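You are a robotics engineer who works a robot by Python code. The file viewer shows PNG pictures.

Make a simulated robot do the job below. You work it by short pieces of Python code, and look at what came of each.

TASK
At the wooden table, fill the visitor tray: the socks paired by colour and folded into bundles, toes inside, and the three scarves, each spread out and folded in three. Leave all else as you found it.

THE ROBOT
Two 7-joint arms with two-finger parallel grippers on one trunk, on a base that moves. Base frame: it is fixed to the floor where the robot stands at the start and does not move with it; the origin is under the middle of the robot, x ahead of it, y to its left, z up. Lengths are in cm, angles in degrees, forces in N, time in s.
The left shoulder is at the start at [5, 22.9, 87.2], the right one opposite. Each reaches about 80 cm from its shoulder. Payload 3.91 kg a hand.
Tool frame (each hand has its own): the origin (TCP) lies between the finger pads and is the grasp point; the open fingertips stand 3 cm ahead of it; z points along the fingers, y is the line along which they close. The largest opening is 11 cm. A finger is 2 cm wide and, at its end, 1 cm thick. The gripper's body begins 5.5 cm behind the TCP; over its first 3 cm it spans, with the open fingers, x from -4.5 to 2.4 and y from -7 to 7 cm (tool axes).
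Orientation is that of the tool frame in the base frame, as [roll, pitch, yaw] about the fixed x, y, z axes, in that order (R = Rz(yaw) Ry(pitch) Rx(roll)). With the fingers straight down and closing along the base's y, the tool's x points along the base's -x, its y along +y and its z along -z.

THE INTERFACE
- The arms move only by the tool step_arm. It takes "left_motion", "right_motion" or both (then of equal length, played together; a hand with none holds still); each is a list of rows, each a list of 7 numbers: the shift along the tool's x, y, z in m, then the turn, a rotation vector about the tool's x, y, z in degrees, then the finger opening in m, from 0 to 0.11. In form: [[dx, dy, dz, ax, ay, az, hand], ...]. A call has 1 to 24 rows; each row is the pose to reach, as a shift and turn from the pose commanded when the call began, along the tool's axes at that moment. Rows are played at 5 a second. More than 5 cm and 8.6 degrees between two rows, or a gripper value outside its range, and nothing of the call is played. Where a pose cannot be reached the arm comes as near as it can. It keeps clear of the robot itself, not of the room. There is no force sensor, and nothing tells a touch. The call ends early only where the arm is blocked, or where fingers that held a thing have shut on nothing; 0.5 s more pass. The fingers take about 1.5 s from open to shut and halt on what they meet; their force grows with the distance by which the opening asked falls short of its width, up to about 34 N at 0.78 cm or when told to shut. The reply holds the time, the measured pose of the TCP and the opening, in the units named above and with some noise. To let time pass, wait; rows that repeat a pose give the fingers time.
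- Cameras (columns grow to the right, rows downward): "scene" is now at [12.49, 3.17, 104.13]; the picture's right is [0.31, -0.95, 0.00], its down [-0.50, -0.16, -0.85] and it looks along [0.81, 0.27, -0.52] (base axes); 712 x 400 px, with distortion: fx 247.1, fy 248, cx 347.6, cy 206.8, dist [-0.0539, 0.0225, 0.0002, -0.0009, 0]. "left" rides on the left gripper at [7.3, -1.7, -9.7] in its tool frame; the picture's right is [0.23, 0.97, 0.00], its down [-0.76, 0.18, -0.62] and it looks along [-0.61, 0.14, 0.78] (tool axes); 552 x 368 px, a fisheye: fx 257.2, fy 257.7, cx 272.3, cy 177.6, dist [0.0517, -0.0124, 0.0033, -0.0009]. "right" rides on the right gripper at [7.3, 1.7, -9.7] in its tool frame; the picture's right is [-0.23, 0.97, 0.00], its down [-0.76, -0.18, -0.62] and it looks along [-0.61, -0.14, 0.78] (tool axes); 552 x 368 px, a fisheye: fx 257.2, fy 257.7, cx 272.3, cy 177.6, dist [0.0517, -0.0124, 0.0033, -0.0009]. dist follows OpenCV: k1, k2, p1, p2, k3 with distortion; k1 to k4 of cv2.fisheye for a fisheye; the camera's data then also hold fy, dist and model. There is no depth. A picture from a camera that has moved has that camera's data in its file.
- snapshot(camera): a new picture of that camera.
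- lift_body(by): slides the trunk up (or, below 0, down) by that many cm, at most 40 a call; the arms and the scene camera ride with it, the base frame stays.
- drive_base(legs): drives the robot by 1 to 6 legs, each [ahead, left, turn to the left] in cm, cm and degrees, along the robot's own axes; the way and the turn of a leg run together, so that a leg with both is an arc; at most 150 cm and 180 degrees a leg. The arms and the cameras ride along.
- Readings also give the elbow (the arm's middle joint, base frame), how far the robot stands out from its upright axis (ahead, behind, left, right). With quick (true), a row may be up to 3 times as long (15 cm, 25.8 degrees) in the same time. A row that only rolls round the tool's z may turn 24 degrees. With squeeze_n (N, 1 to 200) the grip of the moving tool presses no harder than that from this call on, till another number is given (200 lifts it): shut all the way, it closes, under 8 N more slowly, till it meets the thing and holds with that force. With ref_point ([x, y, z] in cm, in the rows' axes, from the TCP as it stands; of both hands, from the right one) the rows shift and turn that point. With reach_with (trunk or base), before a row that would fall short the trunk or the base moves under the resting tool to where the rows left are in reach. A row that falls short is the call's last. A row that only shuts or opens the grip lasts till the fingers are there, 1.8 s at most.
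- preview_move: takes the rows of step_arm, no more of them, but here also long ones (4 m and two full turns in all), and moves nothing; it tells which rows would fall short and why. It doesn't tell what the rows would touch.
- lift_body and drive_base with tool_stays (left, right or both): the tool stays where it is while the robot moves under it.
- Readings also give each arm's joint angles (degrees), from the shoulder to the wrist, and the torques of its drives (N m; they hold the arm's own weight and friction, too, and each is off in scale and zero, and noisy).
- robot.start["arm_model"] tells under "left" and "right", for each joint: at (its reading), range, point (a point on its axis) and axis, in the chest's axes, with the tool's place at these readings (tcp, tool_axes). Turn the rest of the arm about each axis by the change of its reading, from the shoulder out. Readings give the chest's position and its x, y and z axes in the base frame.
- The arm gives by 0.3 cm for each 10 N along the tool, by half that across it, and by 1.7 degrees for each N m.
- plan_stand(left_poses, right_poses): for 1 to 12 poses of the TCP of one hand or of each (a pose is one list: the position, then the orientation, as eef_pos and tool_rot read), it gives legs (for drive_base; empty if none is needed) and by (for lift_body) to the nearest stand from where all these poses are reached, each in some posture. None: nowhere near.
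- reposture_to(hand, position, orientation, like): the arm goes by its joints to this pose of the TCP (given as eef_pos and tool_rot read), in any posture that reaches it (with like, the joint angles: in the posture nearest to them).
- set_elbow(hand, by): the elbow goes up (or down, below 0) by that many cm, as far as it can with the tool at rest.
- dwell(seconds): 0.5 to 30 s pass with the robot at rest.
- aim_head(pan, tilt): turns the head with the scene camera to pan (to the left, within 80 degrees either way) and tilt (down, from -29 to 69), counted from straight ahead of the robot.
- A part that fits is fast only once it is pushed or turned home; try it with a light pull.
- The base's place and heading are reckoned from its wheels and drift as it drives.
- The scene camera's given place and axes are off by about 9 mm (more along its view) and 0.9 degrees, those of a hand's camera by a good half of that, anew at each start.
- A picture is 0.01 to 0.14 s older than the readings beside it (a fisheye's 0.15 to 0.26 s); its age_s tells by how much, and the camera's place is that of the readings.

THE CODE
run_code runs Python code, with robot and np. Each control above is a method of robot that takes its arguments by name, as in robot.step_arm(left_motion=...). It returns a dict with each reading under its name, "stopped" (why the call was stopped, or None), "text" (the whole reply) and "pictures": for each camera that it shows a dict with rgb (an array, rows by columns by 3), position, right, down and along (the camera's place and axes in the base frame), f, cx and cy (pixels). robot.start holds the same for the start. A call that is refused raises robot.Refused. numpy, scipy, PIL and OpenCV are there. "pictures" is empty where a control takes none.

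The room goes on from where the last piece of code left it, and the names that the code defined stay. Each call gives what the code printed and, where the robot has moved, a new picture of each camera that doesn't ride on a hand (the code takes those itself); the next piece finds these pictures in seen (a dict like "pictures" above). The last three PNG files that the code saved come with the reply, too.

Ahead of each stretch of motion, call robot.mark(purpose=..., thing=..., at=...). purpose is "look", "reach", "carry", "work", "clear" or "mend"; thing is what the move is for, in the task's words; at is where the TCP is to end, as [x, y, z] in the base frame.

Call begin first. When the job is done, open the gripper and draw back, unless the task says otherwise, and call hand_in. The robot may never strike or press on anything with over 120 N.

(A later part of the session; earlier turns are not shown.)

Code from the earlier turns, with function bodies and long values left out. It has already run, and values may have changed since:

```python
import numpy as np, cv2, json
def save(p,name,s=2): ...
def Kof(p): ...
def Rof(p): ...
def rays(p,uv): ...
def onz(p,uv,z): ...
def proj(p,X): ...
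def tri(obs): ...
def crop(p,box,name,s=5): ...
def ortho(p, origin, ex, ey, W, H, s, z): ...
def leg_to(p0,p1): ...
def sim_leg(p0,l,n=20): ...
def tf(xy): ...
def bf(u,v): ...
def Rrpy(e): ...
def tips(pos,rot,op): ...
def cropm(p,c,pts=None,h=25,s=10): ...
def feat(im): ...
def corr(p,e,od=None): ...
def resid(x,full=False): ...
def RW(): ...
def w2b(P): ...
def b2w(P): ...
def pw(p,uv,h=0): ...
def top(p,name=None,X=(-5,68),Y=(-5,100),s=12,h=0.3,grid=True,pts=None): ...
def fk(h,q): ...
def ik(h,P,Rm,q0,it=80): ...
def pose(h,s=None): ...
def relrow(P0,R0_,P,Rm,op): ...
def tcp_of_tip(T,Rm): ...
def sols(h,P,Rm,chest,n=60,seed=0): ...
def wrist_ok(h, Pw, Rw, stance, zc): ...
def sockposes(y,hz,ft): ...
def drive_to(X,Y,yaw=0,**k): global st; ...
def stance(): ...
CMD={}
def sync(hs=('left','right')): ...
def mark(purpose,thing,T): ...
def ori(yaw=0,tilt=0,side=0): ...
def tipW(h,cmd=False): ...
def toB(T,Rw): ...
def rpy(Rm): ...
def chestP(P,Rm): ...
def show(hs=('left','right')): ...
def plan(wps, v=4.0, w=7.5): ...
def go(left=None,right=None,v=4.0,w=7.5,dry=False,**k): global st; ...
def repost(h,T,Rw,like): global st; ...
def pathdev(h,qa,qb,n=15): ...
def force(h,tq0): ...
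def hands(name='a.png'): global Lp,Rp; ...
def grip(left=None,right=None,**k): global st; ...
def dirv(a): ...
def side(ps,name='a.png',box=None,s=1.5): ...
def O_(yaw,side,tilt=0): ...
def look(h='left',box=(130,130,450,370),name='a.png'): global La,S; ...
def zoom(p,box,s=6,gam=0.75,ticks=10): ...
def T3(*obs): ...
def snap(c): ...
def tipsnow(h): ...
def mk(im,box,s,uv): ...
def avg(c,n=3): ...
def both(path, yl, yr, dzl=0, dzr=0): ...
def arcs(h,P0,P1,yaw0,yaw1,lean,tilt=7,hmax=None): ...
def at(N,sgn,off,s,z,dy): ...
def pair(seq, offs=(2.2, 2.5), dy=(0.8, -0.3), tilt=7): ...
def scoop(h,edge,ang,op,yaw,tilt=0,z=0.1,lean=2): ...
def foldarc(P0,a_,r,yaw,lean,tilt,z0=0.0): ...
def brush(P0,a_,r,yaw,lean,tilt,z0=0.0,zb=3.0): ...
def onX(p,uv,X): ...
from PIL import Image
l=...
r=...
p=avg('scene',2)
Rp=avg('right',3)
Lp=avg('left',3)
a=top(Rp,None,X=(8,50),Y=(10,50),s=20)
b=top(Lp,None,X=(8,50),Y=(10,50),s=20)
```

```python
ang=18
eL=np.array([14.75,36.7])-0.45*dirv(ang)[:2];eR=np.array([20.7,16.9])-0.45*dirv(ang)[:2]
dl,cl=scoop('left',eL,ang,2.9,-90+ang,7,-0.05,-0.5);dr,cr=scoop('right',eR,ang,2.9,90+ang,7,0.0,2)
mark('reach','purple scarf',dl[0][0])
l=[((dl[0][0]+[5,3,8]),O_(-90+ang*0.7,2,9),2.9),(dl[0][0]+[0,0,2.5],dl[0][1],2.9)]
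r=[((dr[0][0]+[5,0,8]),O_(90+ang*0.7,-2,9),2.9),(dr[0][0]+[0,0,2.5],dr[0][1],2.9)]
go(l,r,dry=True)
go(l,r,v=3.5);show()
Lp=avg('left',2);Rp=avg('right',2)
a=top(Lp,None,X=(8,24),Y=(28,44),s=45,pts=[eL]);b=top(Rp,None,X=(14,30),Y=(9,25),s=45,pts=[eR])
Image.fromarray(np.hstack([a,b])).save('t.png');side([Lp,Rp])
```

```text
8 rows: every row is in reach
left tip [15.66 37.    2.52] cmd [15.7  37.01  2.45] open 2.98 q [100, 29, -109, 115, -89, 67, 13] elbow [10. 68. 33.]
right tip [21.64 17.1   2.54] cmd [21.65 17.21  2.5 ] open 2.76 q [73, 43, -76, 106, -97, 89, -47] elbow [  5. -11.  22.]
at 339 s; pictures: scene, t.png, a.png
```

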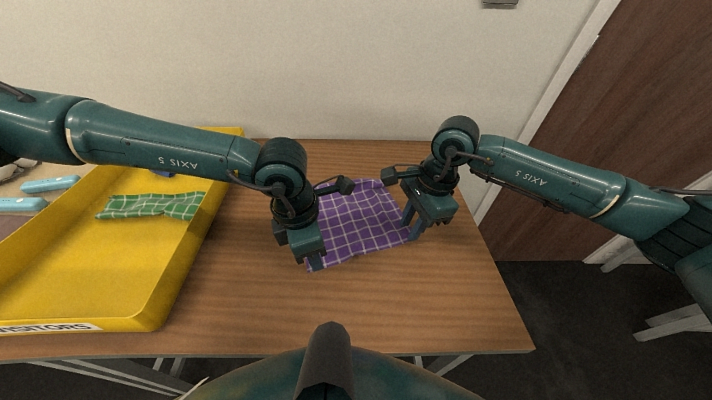

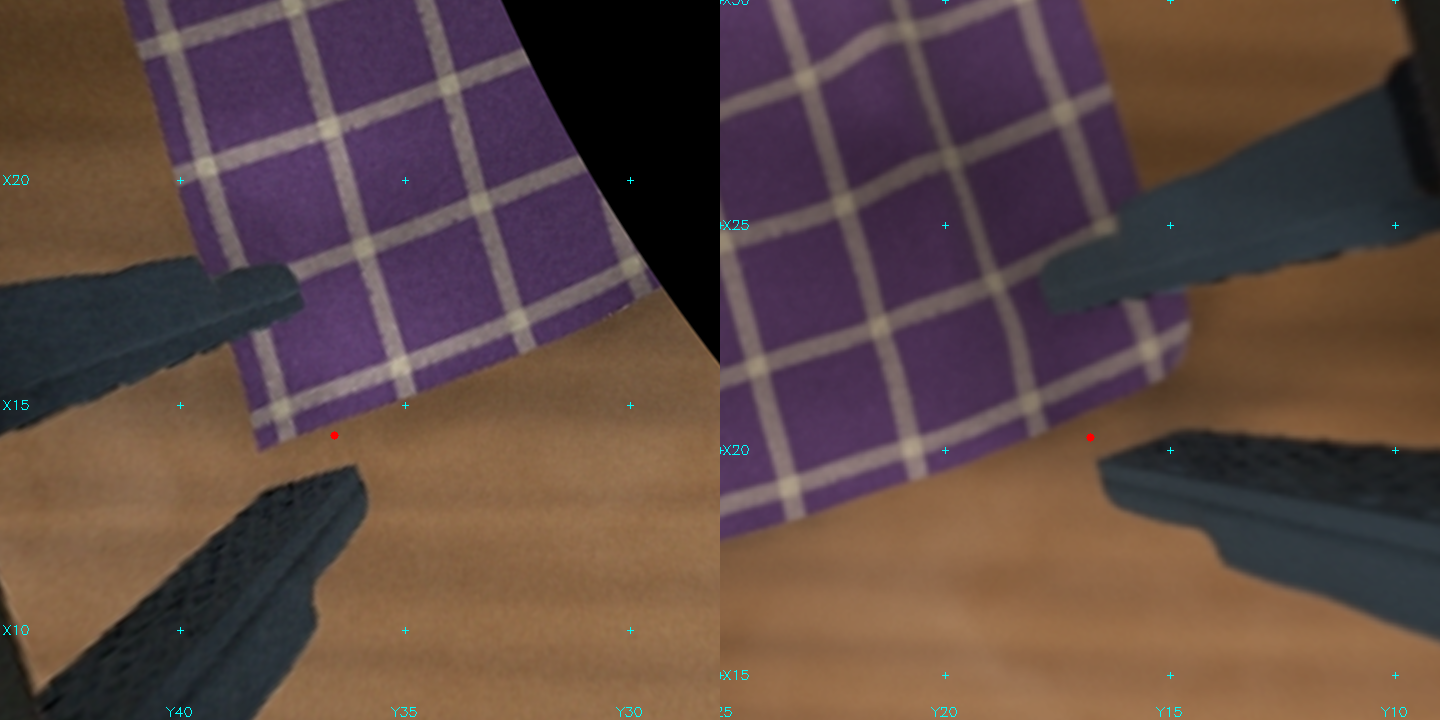

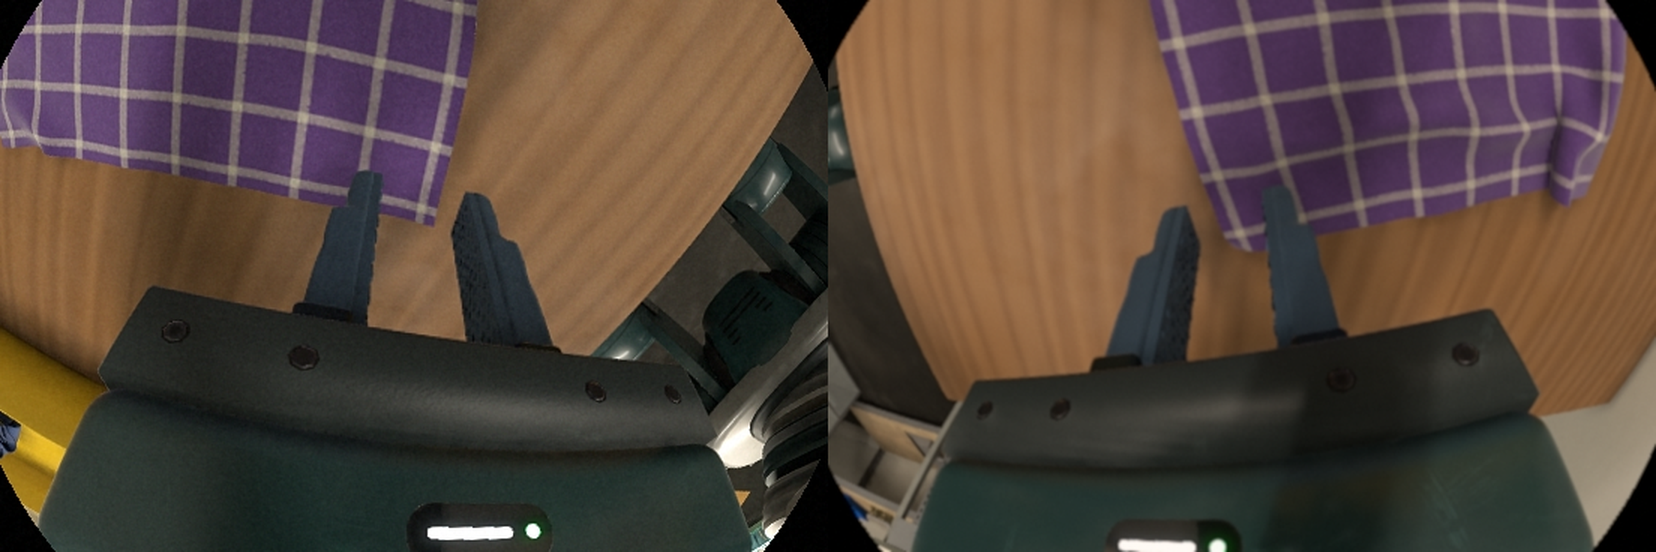

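```python
eL=np.array([14.75,36.25])-0.45*dirv(ang)[:2];eR=np.array([20.7,16.9])-0.45*dirv(ang)[:2]
dl,cl=scoop('left',eL,ang,2.9,-90+ang,7,-0.05,-0.5);dr,cr=scoop('right',eR,ang,2.9,90+ang,7,0.0,2)
go(dl+cl,dr+cr,v=2);show()
hands('a.png')
```

```text
left tip [17.09 36.96  0.4 ] cmd [16.94 36.96 -0.05] open 0.22 q [98, 28, -111, 111, -90, 64, 11] elbow [11. 67. 32.]
right tip [22.87 17.61  0.26] cmd [22.89 17.61  0.  ] open 0.22 q [71, 41, -77, 102, -100, 86, -49] elbow [  6. -10.  21.]
at 347 s; pictures: scene, a.png
```

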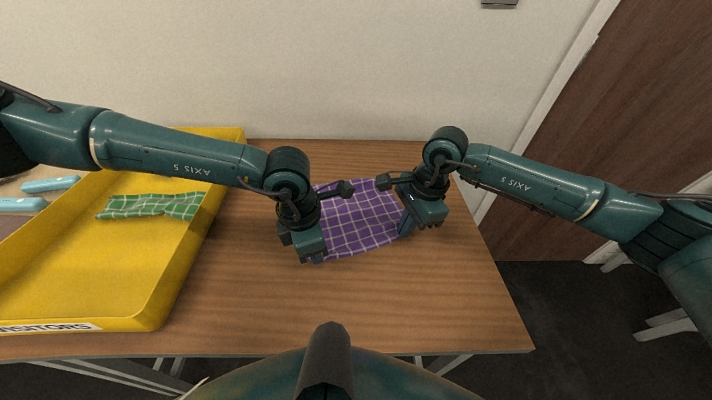

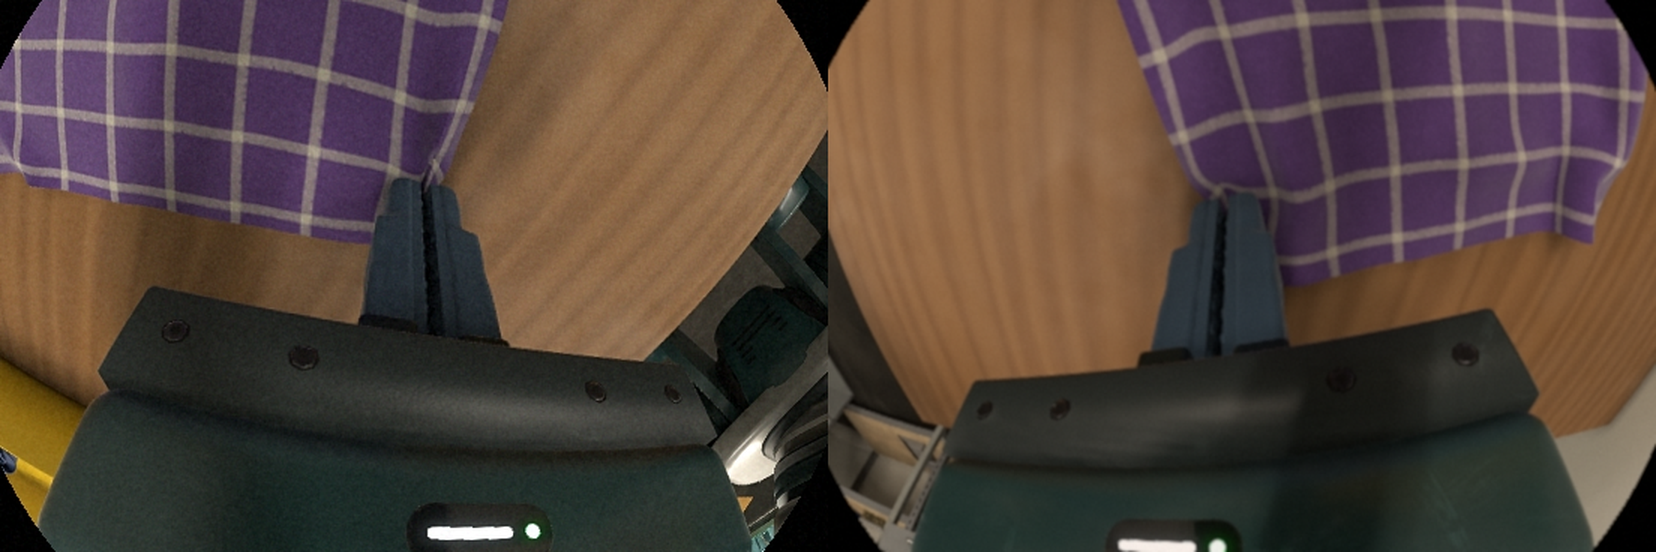

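```python
mark('work','purple scarf',(9,42.3,0.8))
def pr_(cx,cy,a,half,z,rows=0):
    n=dirv(a+90)*half;c=np.array([cx,cy,z])
    return (c+n+[0,0,0.2],O_(-90+a,0,7),0,rows),(c-n,O_(90+a,0,7),0,rows)
seq=[pr_(18.8,27.2,17,10.15,0.7,2),pr_(15,28.6,11,10.25,0.8),pr_(11.5,31,3,10.3,0.8),pr_(8.5,32,0,10.3,0.7)]
l=[s[0] for s in seq];r=[s[1] for s in seq]
go(l,r,dry=True)
go(l,r,v=2);show()
p=avg('scene',2);top(p,'t.png',X=(0,48),Y=(8,58),s=20);hands('a.png')
```

```text
7 rows: every row is in reach
left tip [ 8.47 42.32  0.99] cmd [ 8.5 42.3  0.9] open 0.22 q [101, 40, -115, 132, -96, 64, 1] elbow [ 7. 74. 33.]
right tip [ 8.42 21.64  0.74] cmd [ 8.5 21.7  0.7] open 0.22 q [66, 43, -79, 132, -106, 90, -4] elbow [  5. -11.  19.]
at 349 s; pictures: scene, t.png, a.png
```

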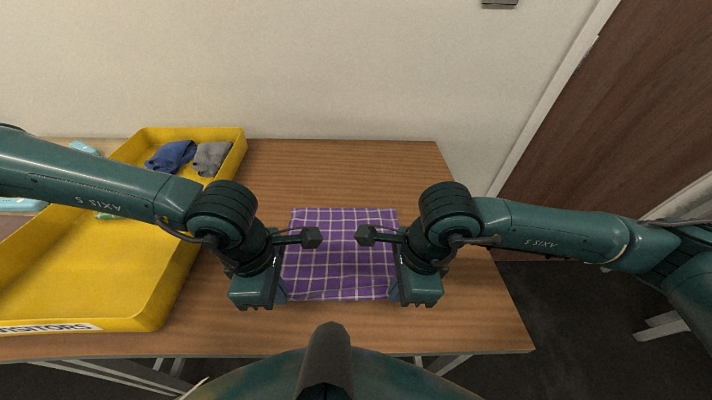

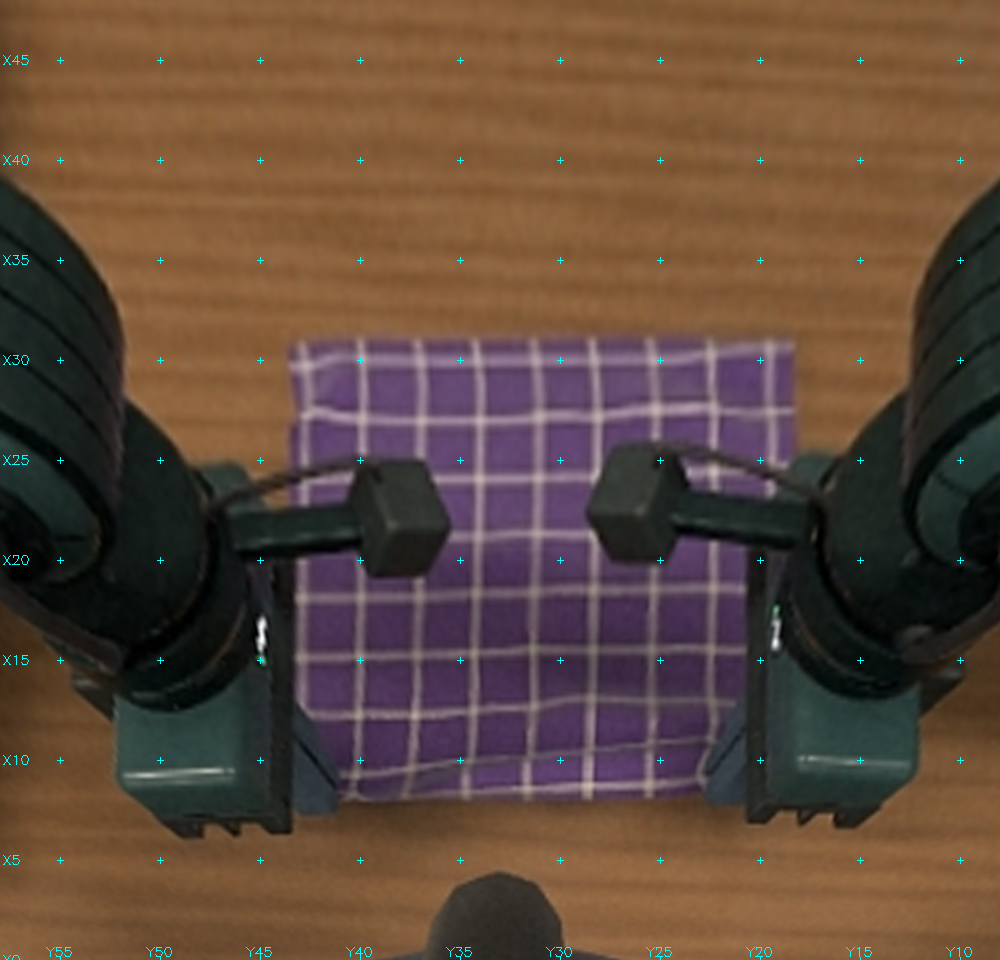

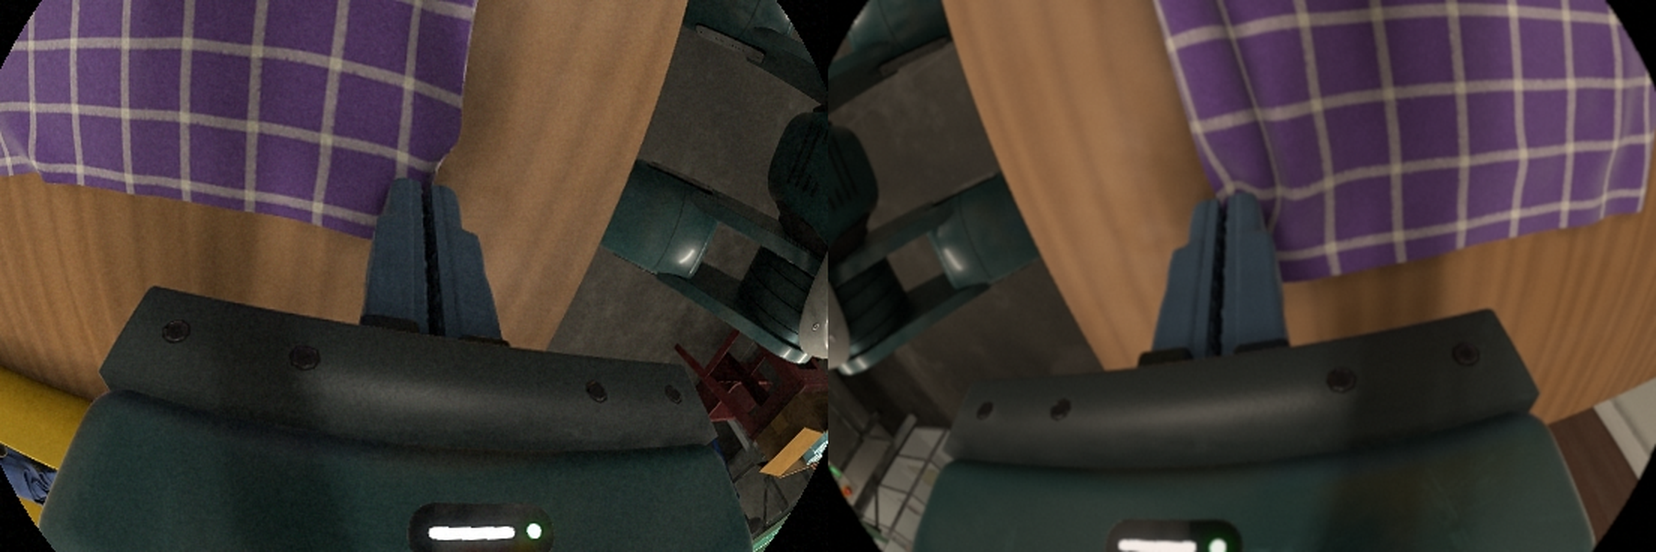

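```python
r_=5.7
PL=(8.5,42.3);PR=(8.5,21.7)
l=foldarc(PL,0,r_,-90,40,7,0.3);r=foldarc(PR,0,r_,90,-40,7,0.0)
go(l,r,dry=True)
l2=foldarc(PL,0,r_,-90,-30,7,0.3);r2=foldarc(PR,0,r_,90,30,7,0.0)
for q in (l[-1],l2[-1]): print(np.round(q[1][:,2],2))
go(l2,r2,dry=True)
```

```text
8 rows: every row is in reach
[ 0.64 -0.09 -0.76]
[-0.5  -0.11 -0.86]
7 rows: every row is in reach
at 349 s; pictures: scene
```

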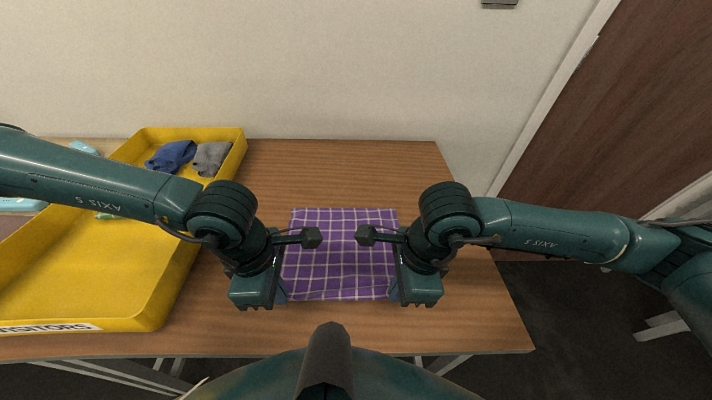

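```python
LN=40
l=foldarc(PL,0,r_,-90,-LN,7,0.3);r=foldarc(PR,0,r_,90,LN,7,0.0)
bl=brush(PL,0,r_,-90,-LN,7,0.3);br=brush(PR,0,r_,90,LN,7,0.0)
pr=robot.preview_move
out=plan({'left':l+bl,'right':r+br},3,7.5)
t=robot.preview_move(**{h+'_motion':[relrow(*CMD[h],*q) for q in out[h]][:24] for h in out})['text'];print(t[:300])
if 'every row' in t:
    mark('work','purple scarf',l[-1][0])
    go(l,r,v=2.5);show()
    p=avg('scene',2);top(p,'t.png',X=(0,40),Y=(8,58),s=20);hands('a.png')
```

```text
every row is in reach
left tip [18.56 42.27  4.48] cmd [18.65 42.3   4.4 ] open 0.22 q [91, 22, -106, 72, -50, 99, -46] elbow [12. 65. 29.]
right tip [18.58 21.61  4.14] cmd [18.65 21.7   4.1 ] open 0.15 q [81, 23, -89, 71, -63, 107, -41] elbow [11. -1. 24.]
at 351 s; pictures: scene, t.png, a.png
```

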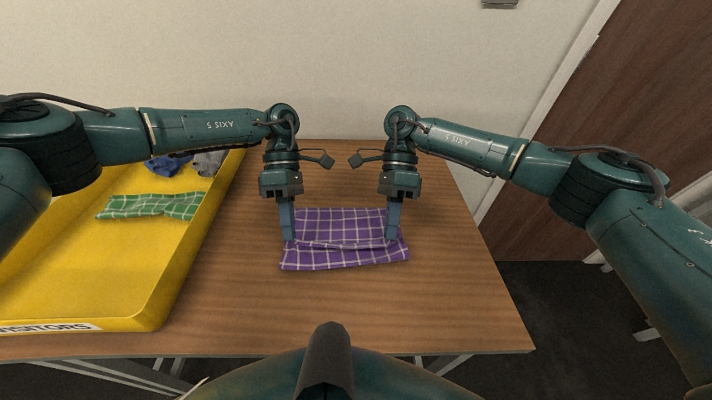

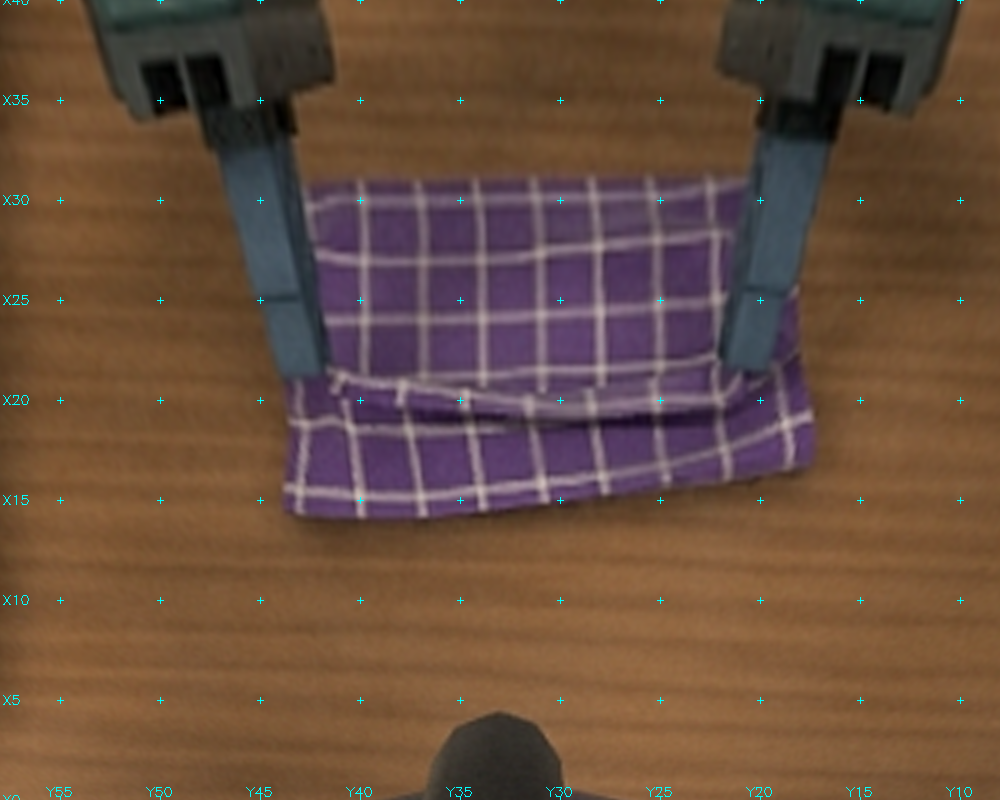

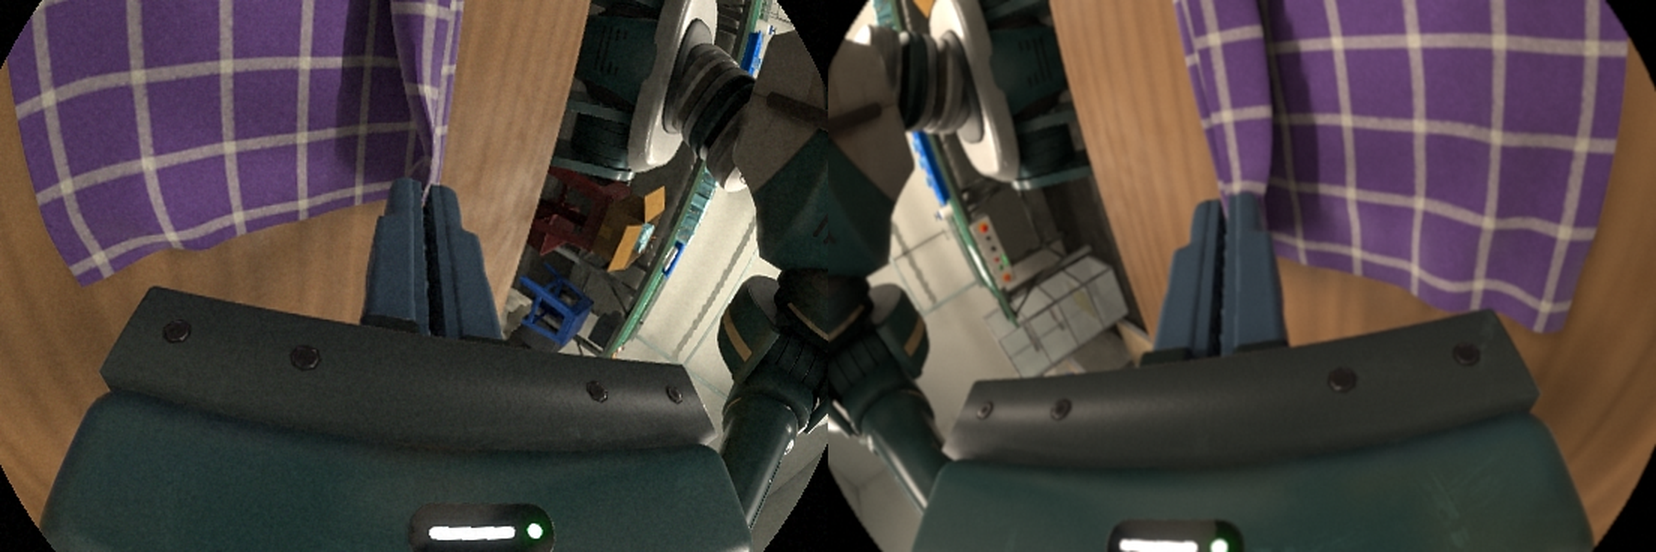

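```python
p=avg('scene',4);Image.fromarray(zoom(p,(270,195,425,280),10)).save('s.png')
Rp=avg('right',2);Lp=avg('left',2)
Image.fromarray(np.hstack([zoom(Lp,(160,0,380,200),4),zoom(Rp,(170,0,390,200),4)])).save('a.png')
```

```text
at 351 s; pictures: s.png, a.png
```

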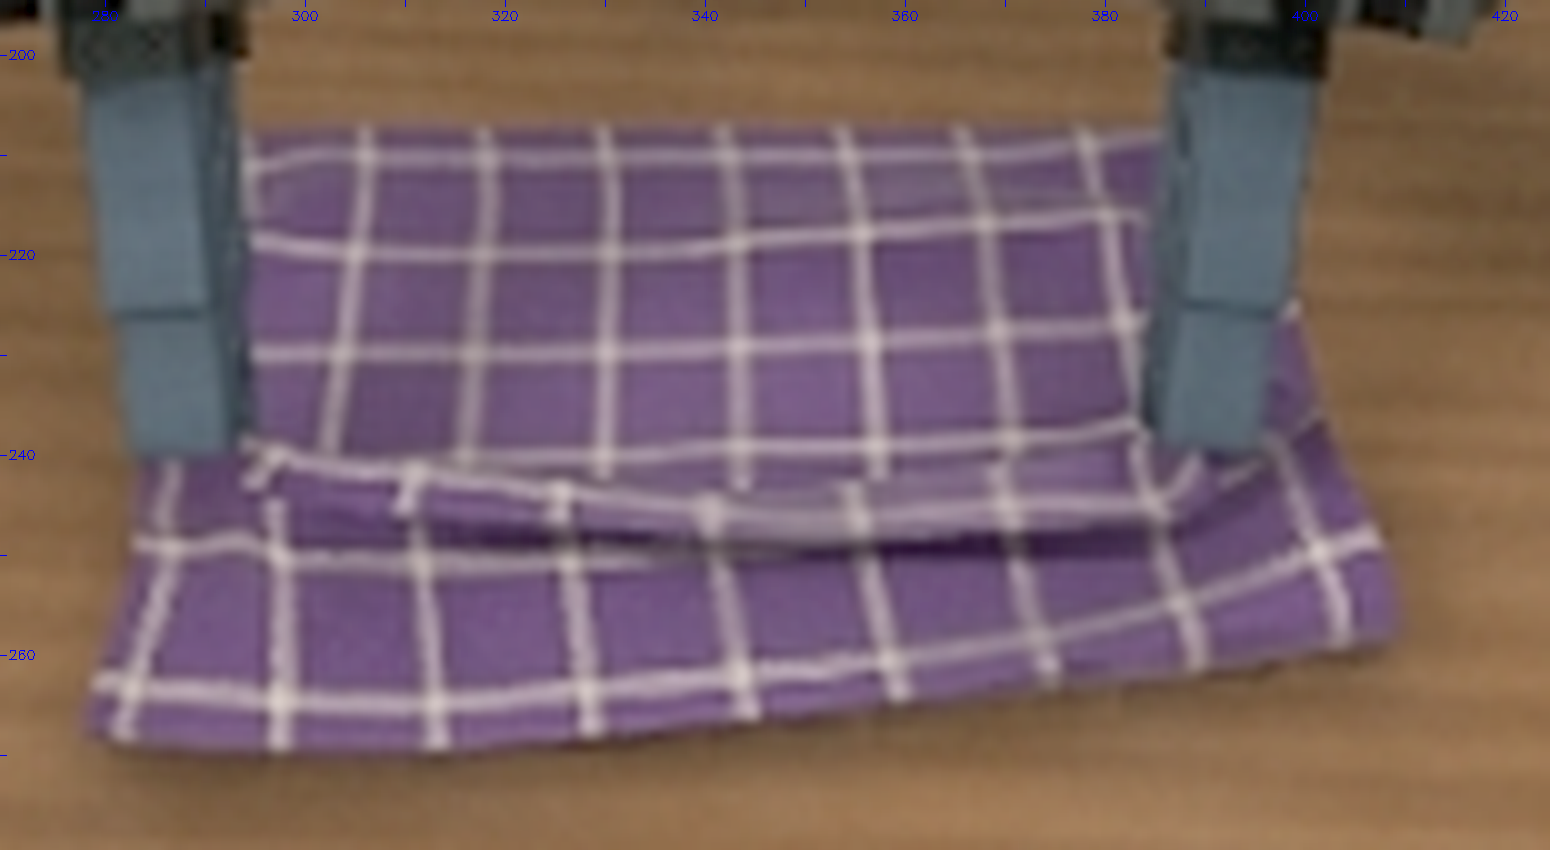

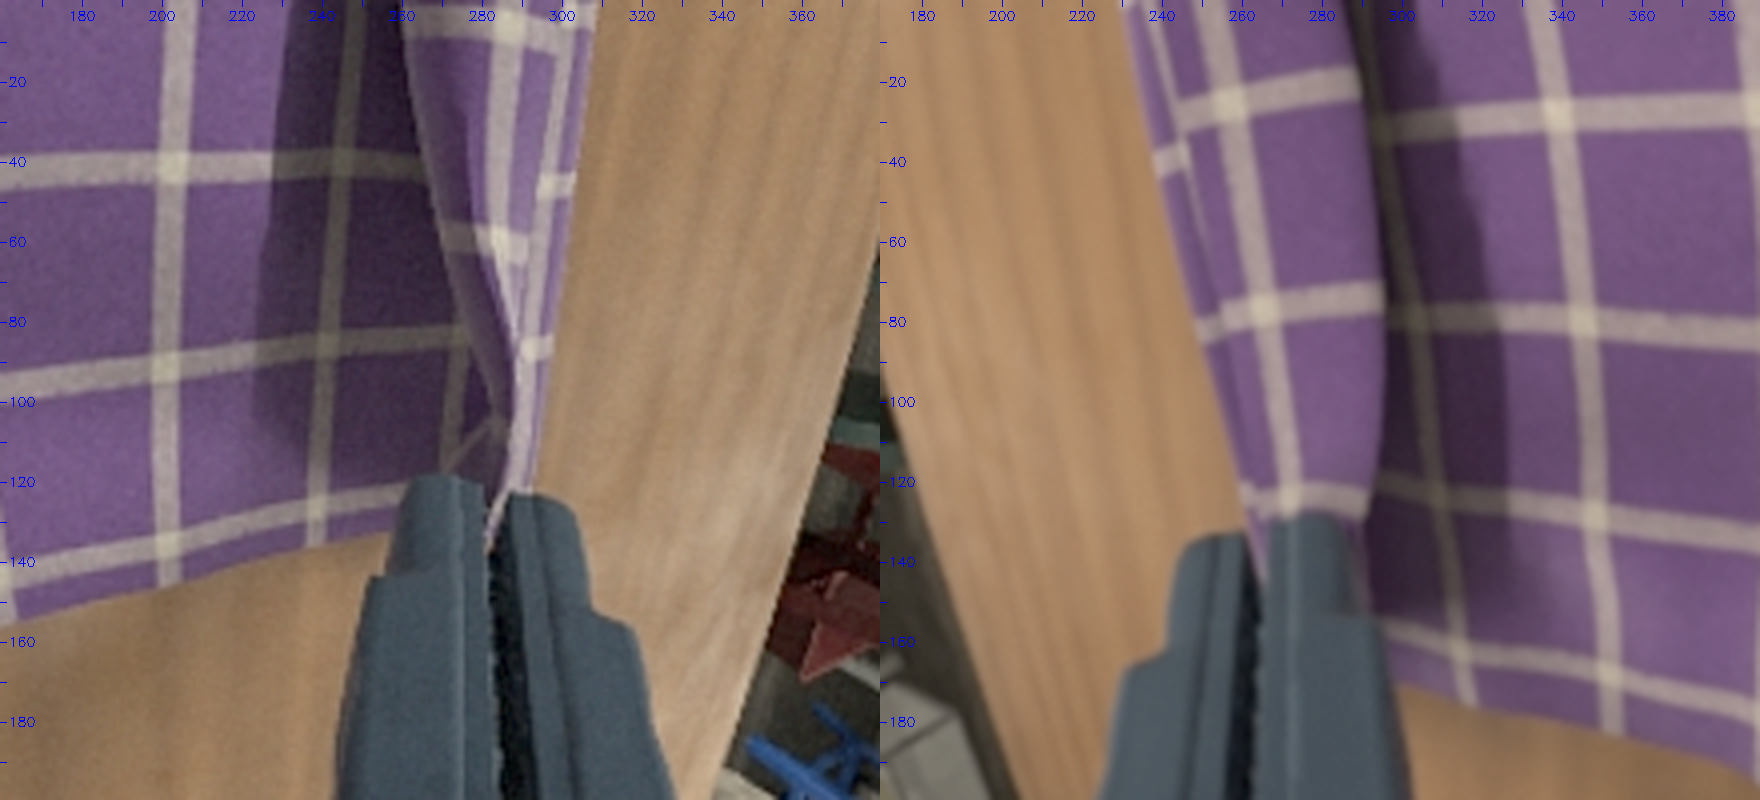

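```python
bl=brush(PL,0,r_,-90,-LN,7,0.3)
br=[((17.6,21.7,3.6),O_(90,LN,7),1.6,2),((19.8,21.7,3.2),O_(90,LN*0.8,7),2.0),((23.5,21.7,3.4),O_(90,LN*0.5,7),2.2)]
bl+=[((27,42.3,5.5),O_(-90,-8,7),2.8),((29.5,42.3,5),O_(-90,0,7),2.9)]
br+=[((27,21.3,5.5),O_(90,8,7),2.8),((29.5,21.0,5),O_(90,0,7),2.9)]
mark('work','purple scarf',bl[-1][0])
go(bl,br,v=2);show()
p=avg('scene',2);top(p,'t.png',X=(5,40),Y=(10,52),s=24);hands('a.png')
```

```text
left tip [29.53 42.27  5.02] cmd [29.5 42.3  5. ] open 2.94 q [100, 28, -108, 84, -75, 72, -38] elbow [10. 67. 33.]
right tip [29.49 20.91  5.04] cmd [29.5 21.   5. ] open 2.91 q [87, 30, -89, 84, -88, 84, -36] elbow [10. -5. 27.]
at 354 s; pictures: scene, t.png, a.png
```

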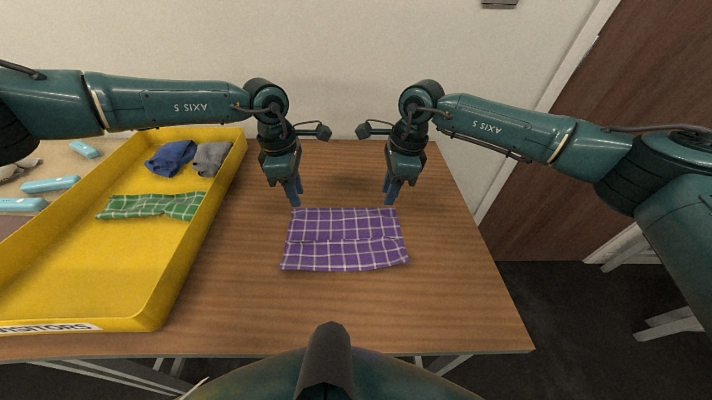

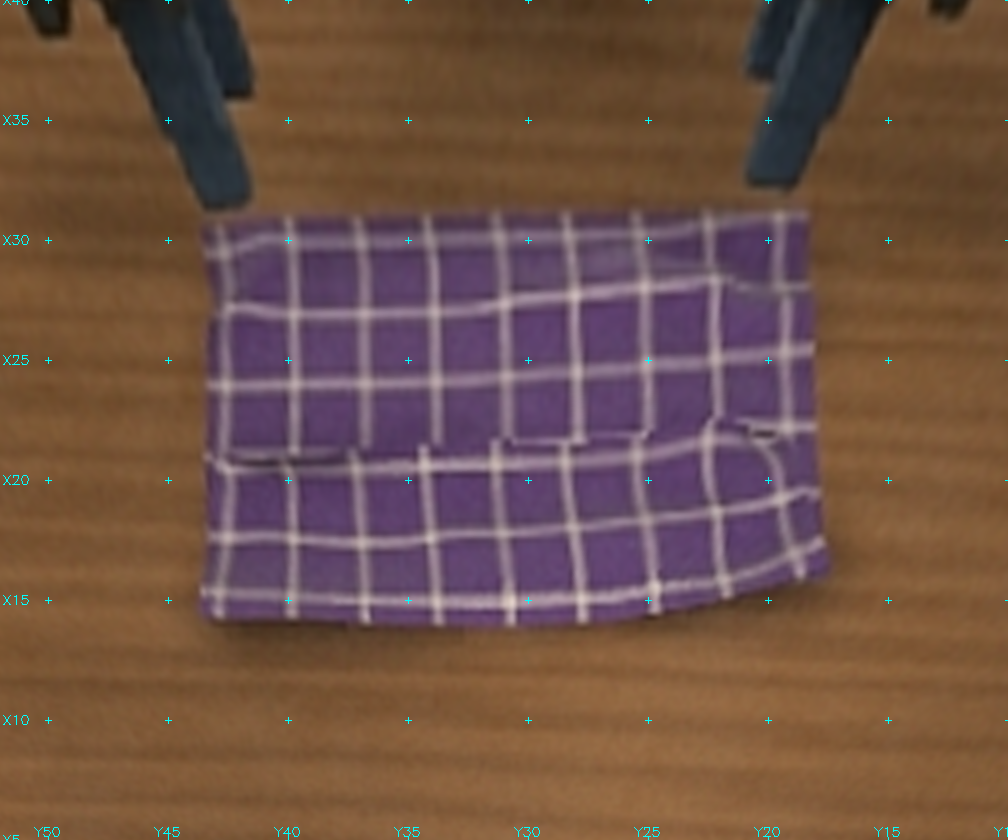

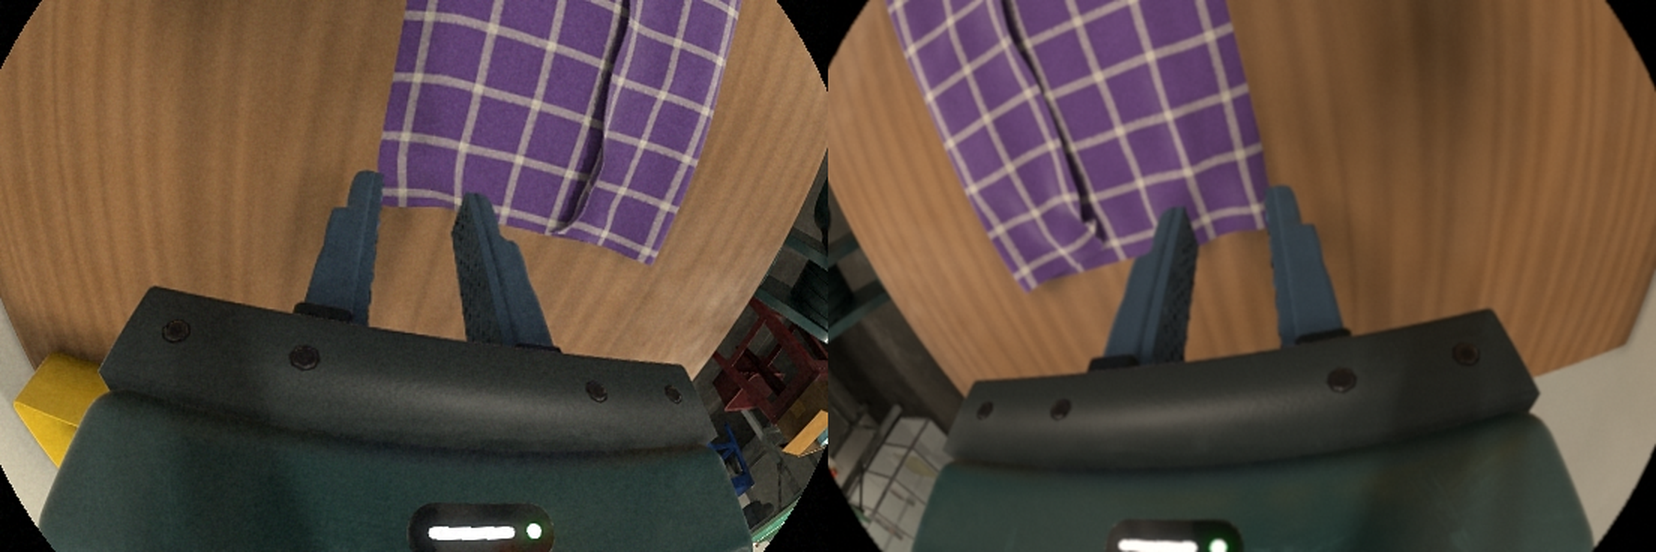

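```python
Lp=avg('left',2);Rp=avg('right',2)
a=top(Lp,None,X=(11,35),Y=(32,48),s=36);b=top(Rp,None,X=(11,35),Y=(14,30),s=36)
Image.fromarray(np.hstack([a,b])).save('t.png')
```

```text
at 354 s; pictures: t.png
```

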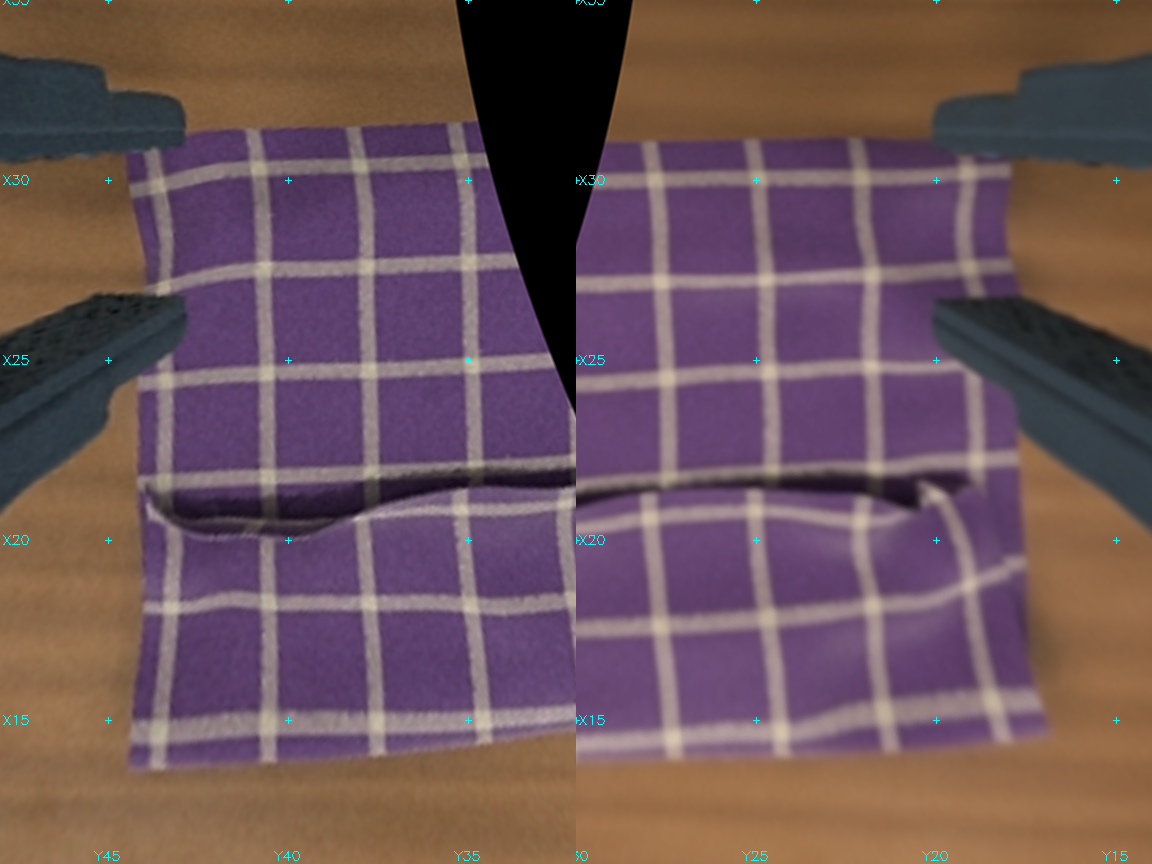

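```python
dl,cl=scoop('left',(31.75,42.1),180,2.7,-90,7,-0.05,-0.5);dr,cr=scoop('right',(31.55,20.3),180,2.7,90,7,0.0,2)
mark('reach','purple scarf',dl[0][0])
pre=lambda d:[(d[0][0]+[0,0,1.8],d[0][1],d[0][2])]
go(pre(dl)+dl+cl,pre(dr)+dr+cr,v=2);show()
hands('a.png')
```

```text
left tip [29.16 42.04  0.42] cmd [29.2  42.1  -0.05] open 0.0 q [96, 27, -110, 84, -79, 67, -36] elbow [11. 67. 31.]
right tip [28.96 20.25  0.22] cmd [29.  20.3  0. ] open 0.22 q [82, 30, -90, 82, -90, 81, -39] elbow [10. -5. 25.]
at 362 s; pictures: scene, a.png
```

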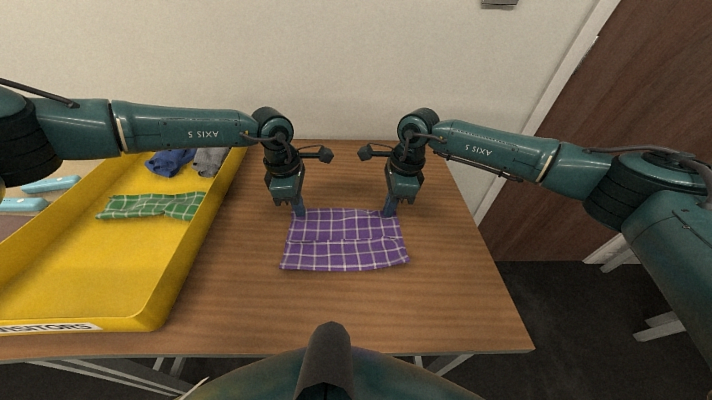

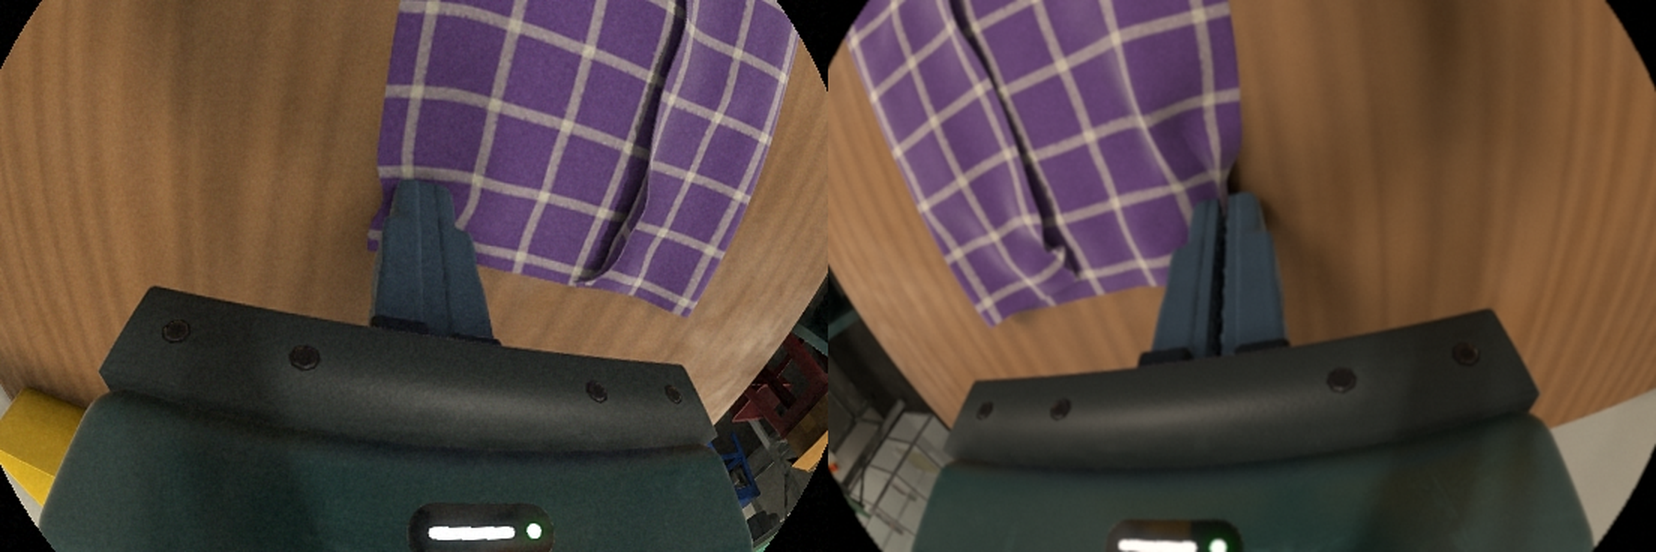

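```python
dl,cl=scoop('left',(31.85,42.1),180,2.8,-90,7,-0.05,2.8)
mark('mend','purple scarf',dl[0][0])
go([((29.4,42.1,1.3),dl[0][1],0,2),(dl[0][0]+[0,0,1.5],dl[0][1],2.8,3)],None,v=2)
Lp=avg('left',2);top(Lp,'t.png',X=(20,35),Y=(34,48),s=45,pts=[(31.85,42.1)]);show()
```

```text
left tip [30.39 42.12  1.53] cmd [30.45 42.1   1.45] open 2.85 q [95, 24, -108, 77, -74, 72, -42] elbow [11. 66. 30.]
right tip [28.98 20.26  0.22] cmd [29.  20.3  0. ] open 0.22 q [82, 30, -90, 82, -90, 81, -39] elbow [10. -5. 25.]
at 363 s; pictures: scene, t.png
```

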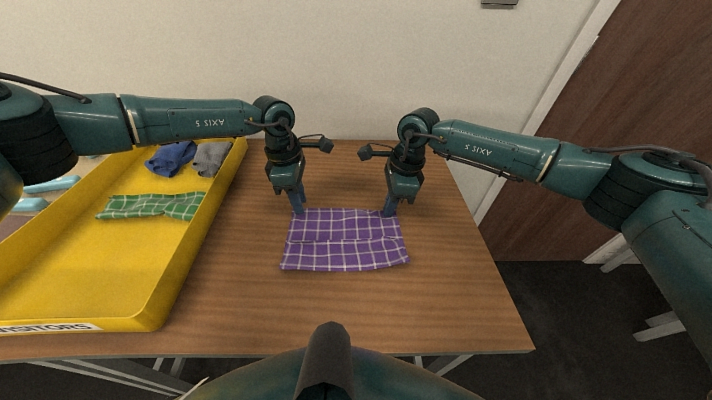

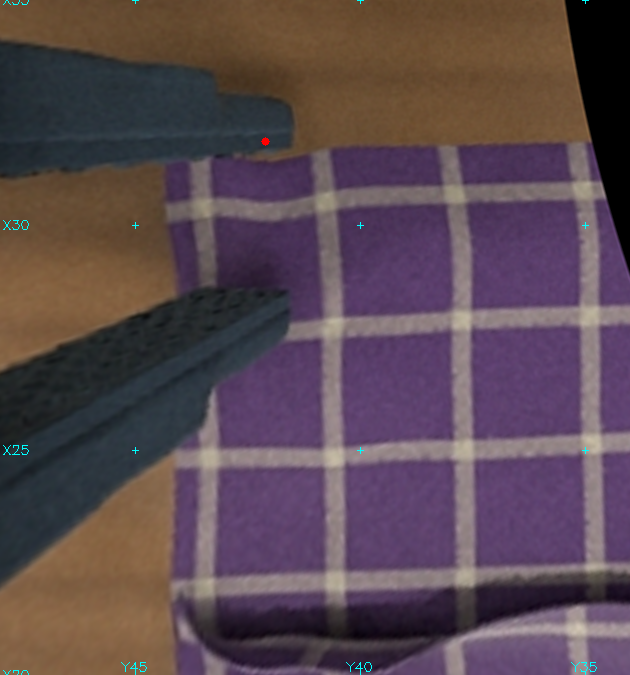

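```python
dl,cl=scoop('left',(32.1,42.0),180,2.8,-90,7,-0.05,2.8)
go(dl+cl,None,v=2);show()
hands('a.png')
```

```text
left tip [29.54 41.94  0.43] cmd [29.45 42.   -0.05] open 0.15 q [96, 25, -110, 79, -75, 69, -40] elbow [11. 66. 30.]
right tip [28.98 20.27  0.21] cmd [29.  20.3  0. ] open 0.22 q [83, 30, -90, 82, -90, 81, -38] elbow [10. -5. 25.]
at 365 s; pictures: scene, a.png
```

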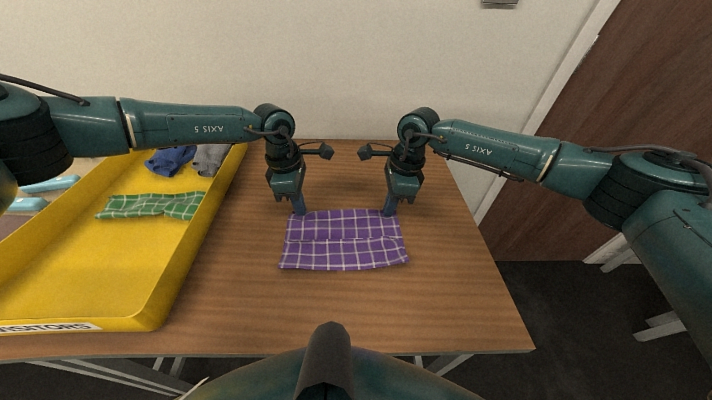

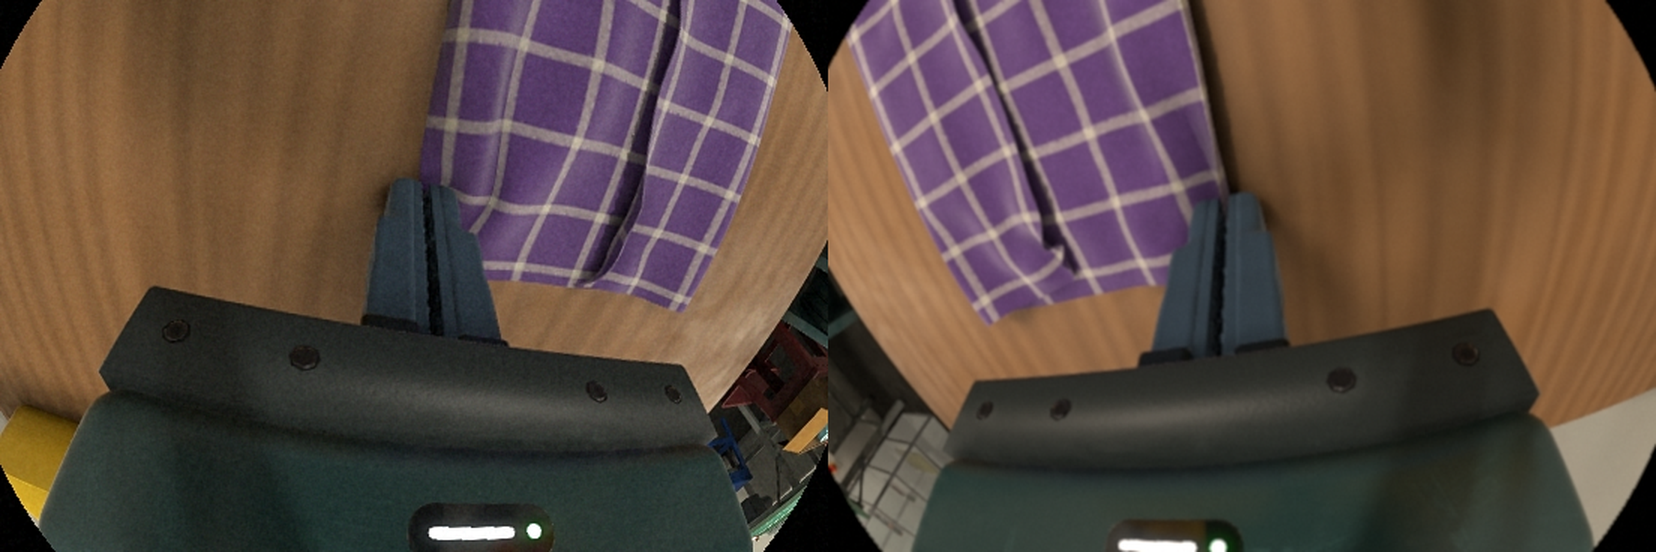

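```python
PL=(29.9,42.0);PR=(29.0,20.3);rl=7.0;rr=6.4;LN=45
l=foldarc(PL,180,rl,-90,LN,7,0.3);r=foldarc(PR,180,rr,90,-LN,7,0.0)
l[0]=(np.array([29.2,42,3.7]),l[0][1],0)
go(l,r,dry=True)
mark('work','purple scarf',l[-1][0])
go(l,r,v=2.5);show()
p=avg('scene',2);top(p,'t.png',X=(5,40),Y=(10,52),s=24);Lp=avg('left',2);Rp=avg('right',2);side([Lp,Rp])
```

```text
8 rows: every row is in reach
left tip [17.43 41.99  5.44] cmd [17.44 42.    5.34] open 0.09 q [103, 33, -123, 142, -149, 81, 35] elbow [ 9. 70. 34.]
right tip [17.54 20.34  4.69] cmd [17.61 20.3   4.61] open 0.22 q [81, 44, -104, 143, -155, 88, 17] elbow [  6. -11.  24.]
at 368 s; pictures: scene, t.png, a.png
```

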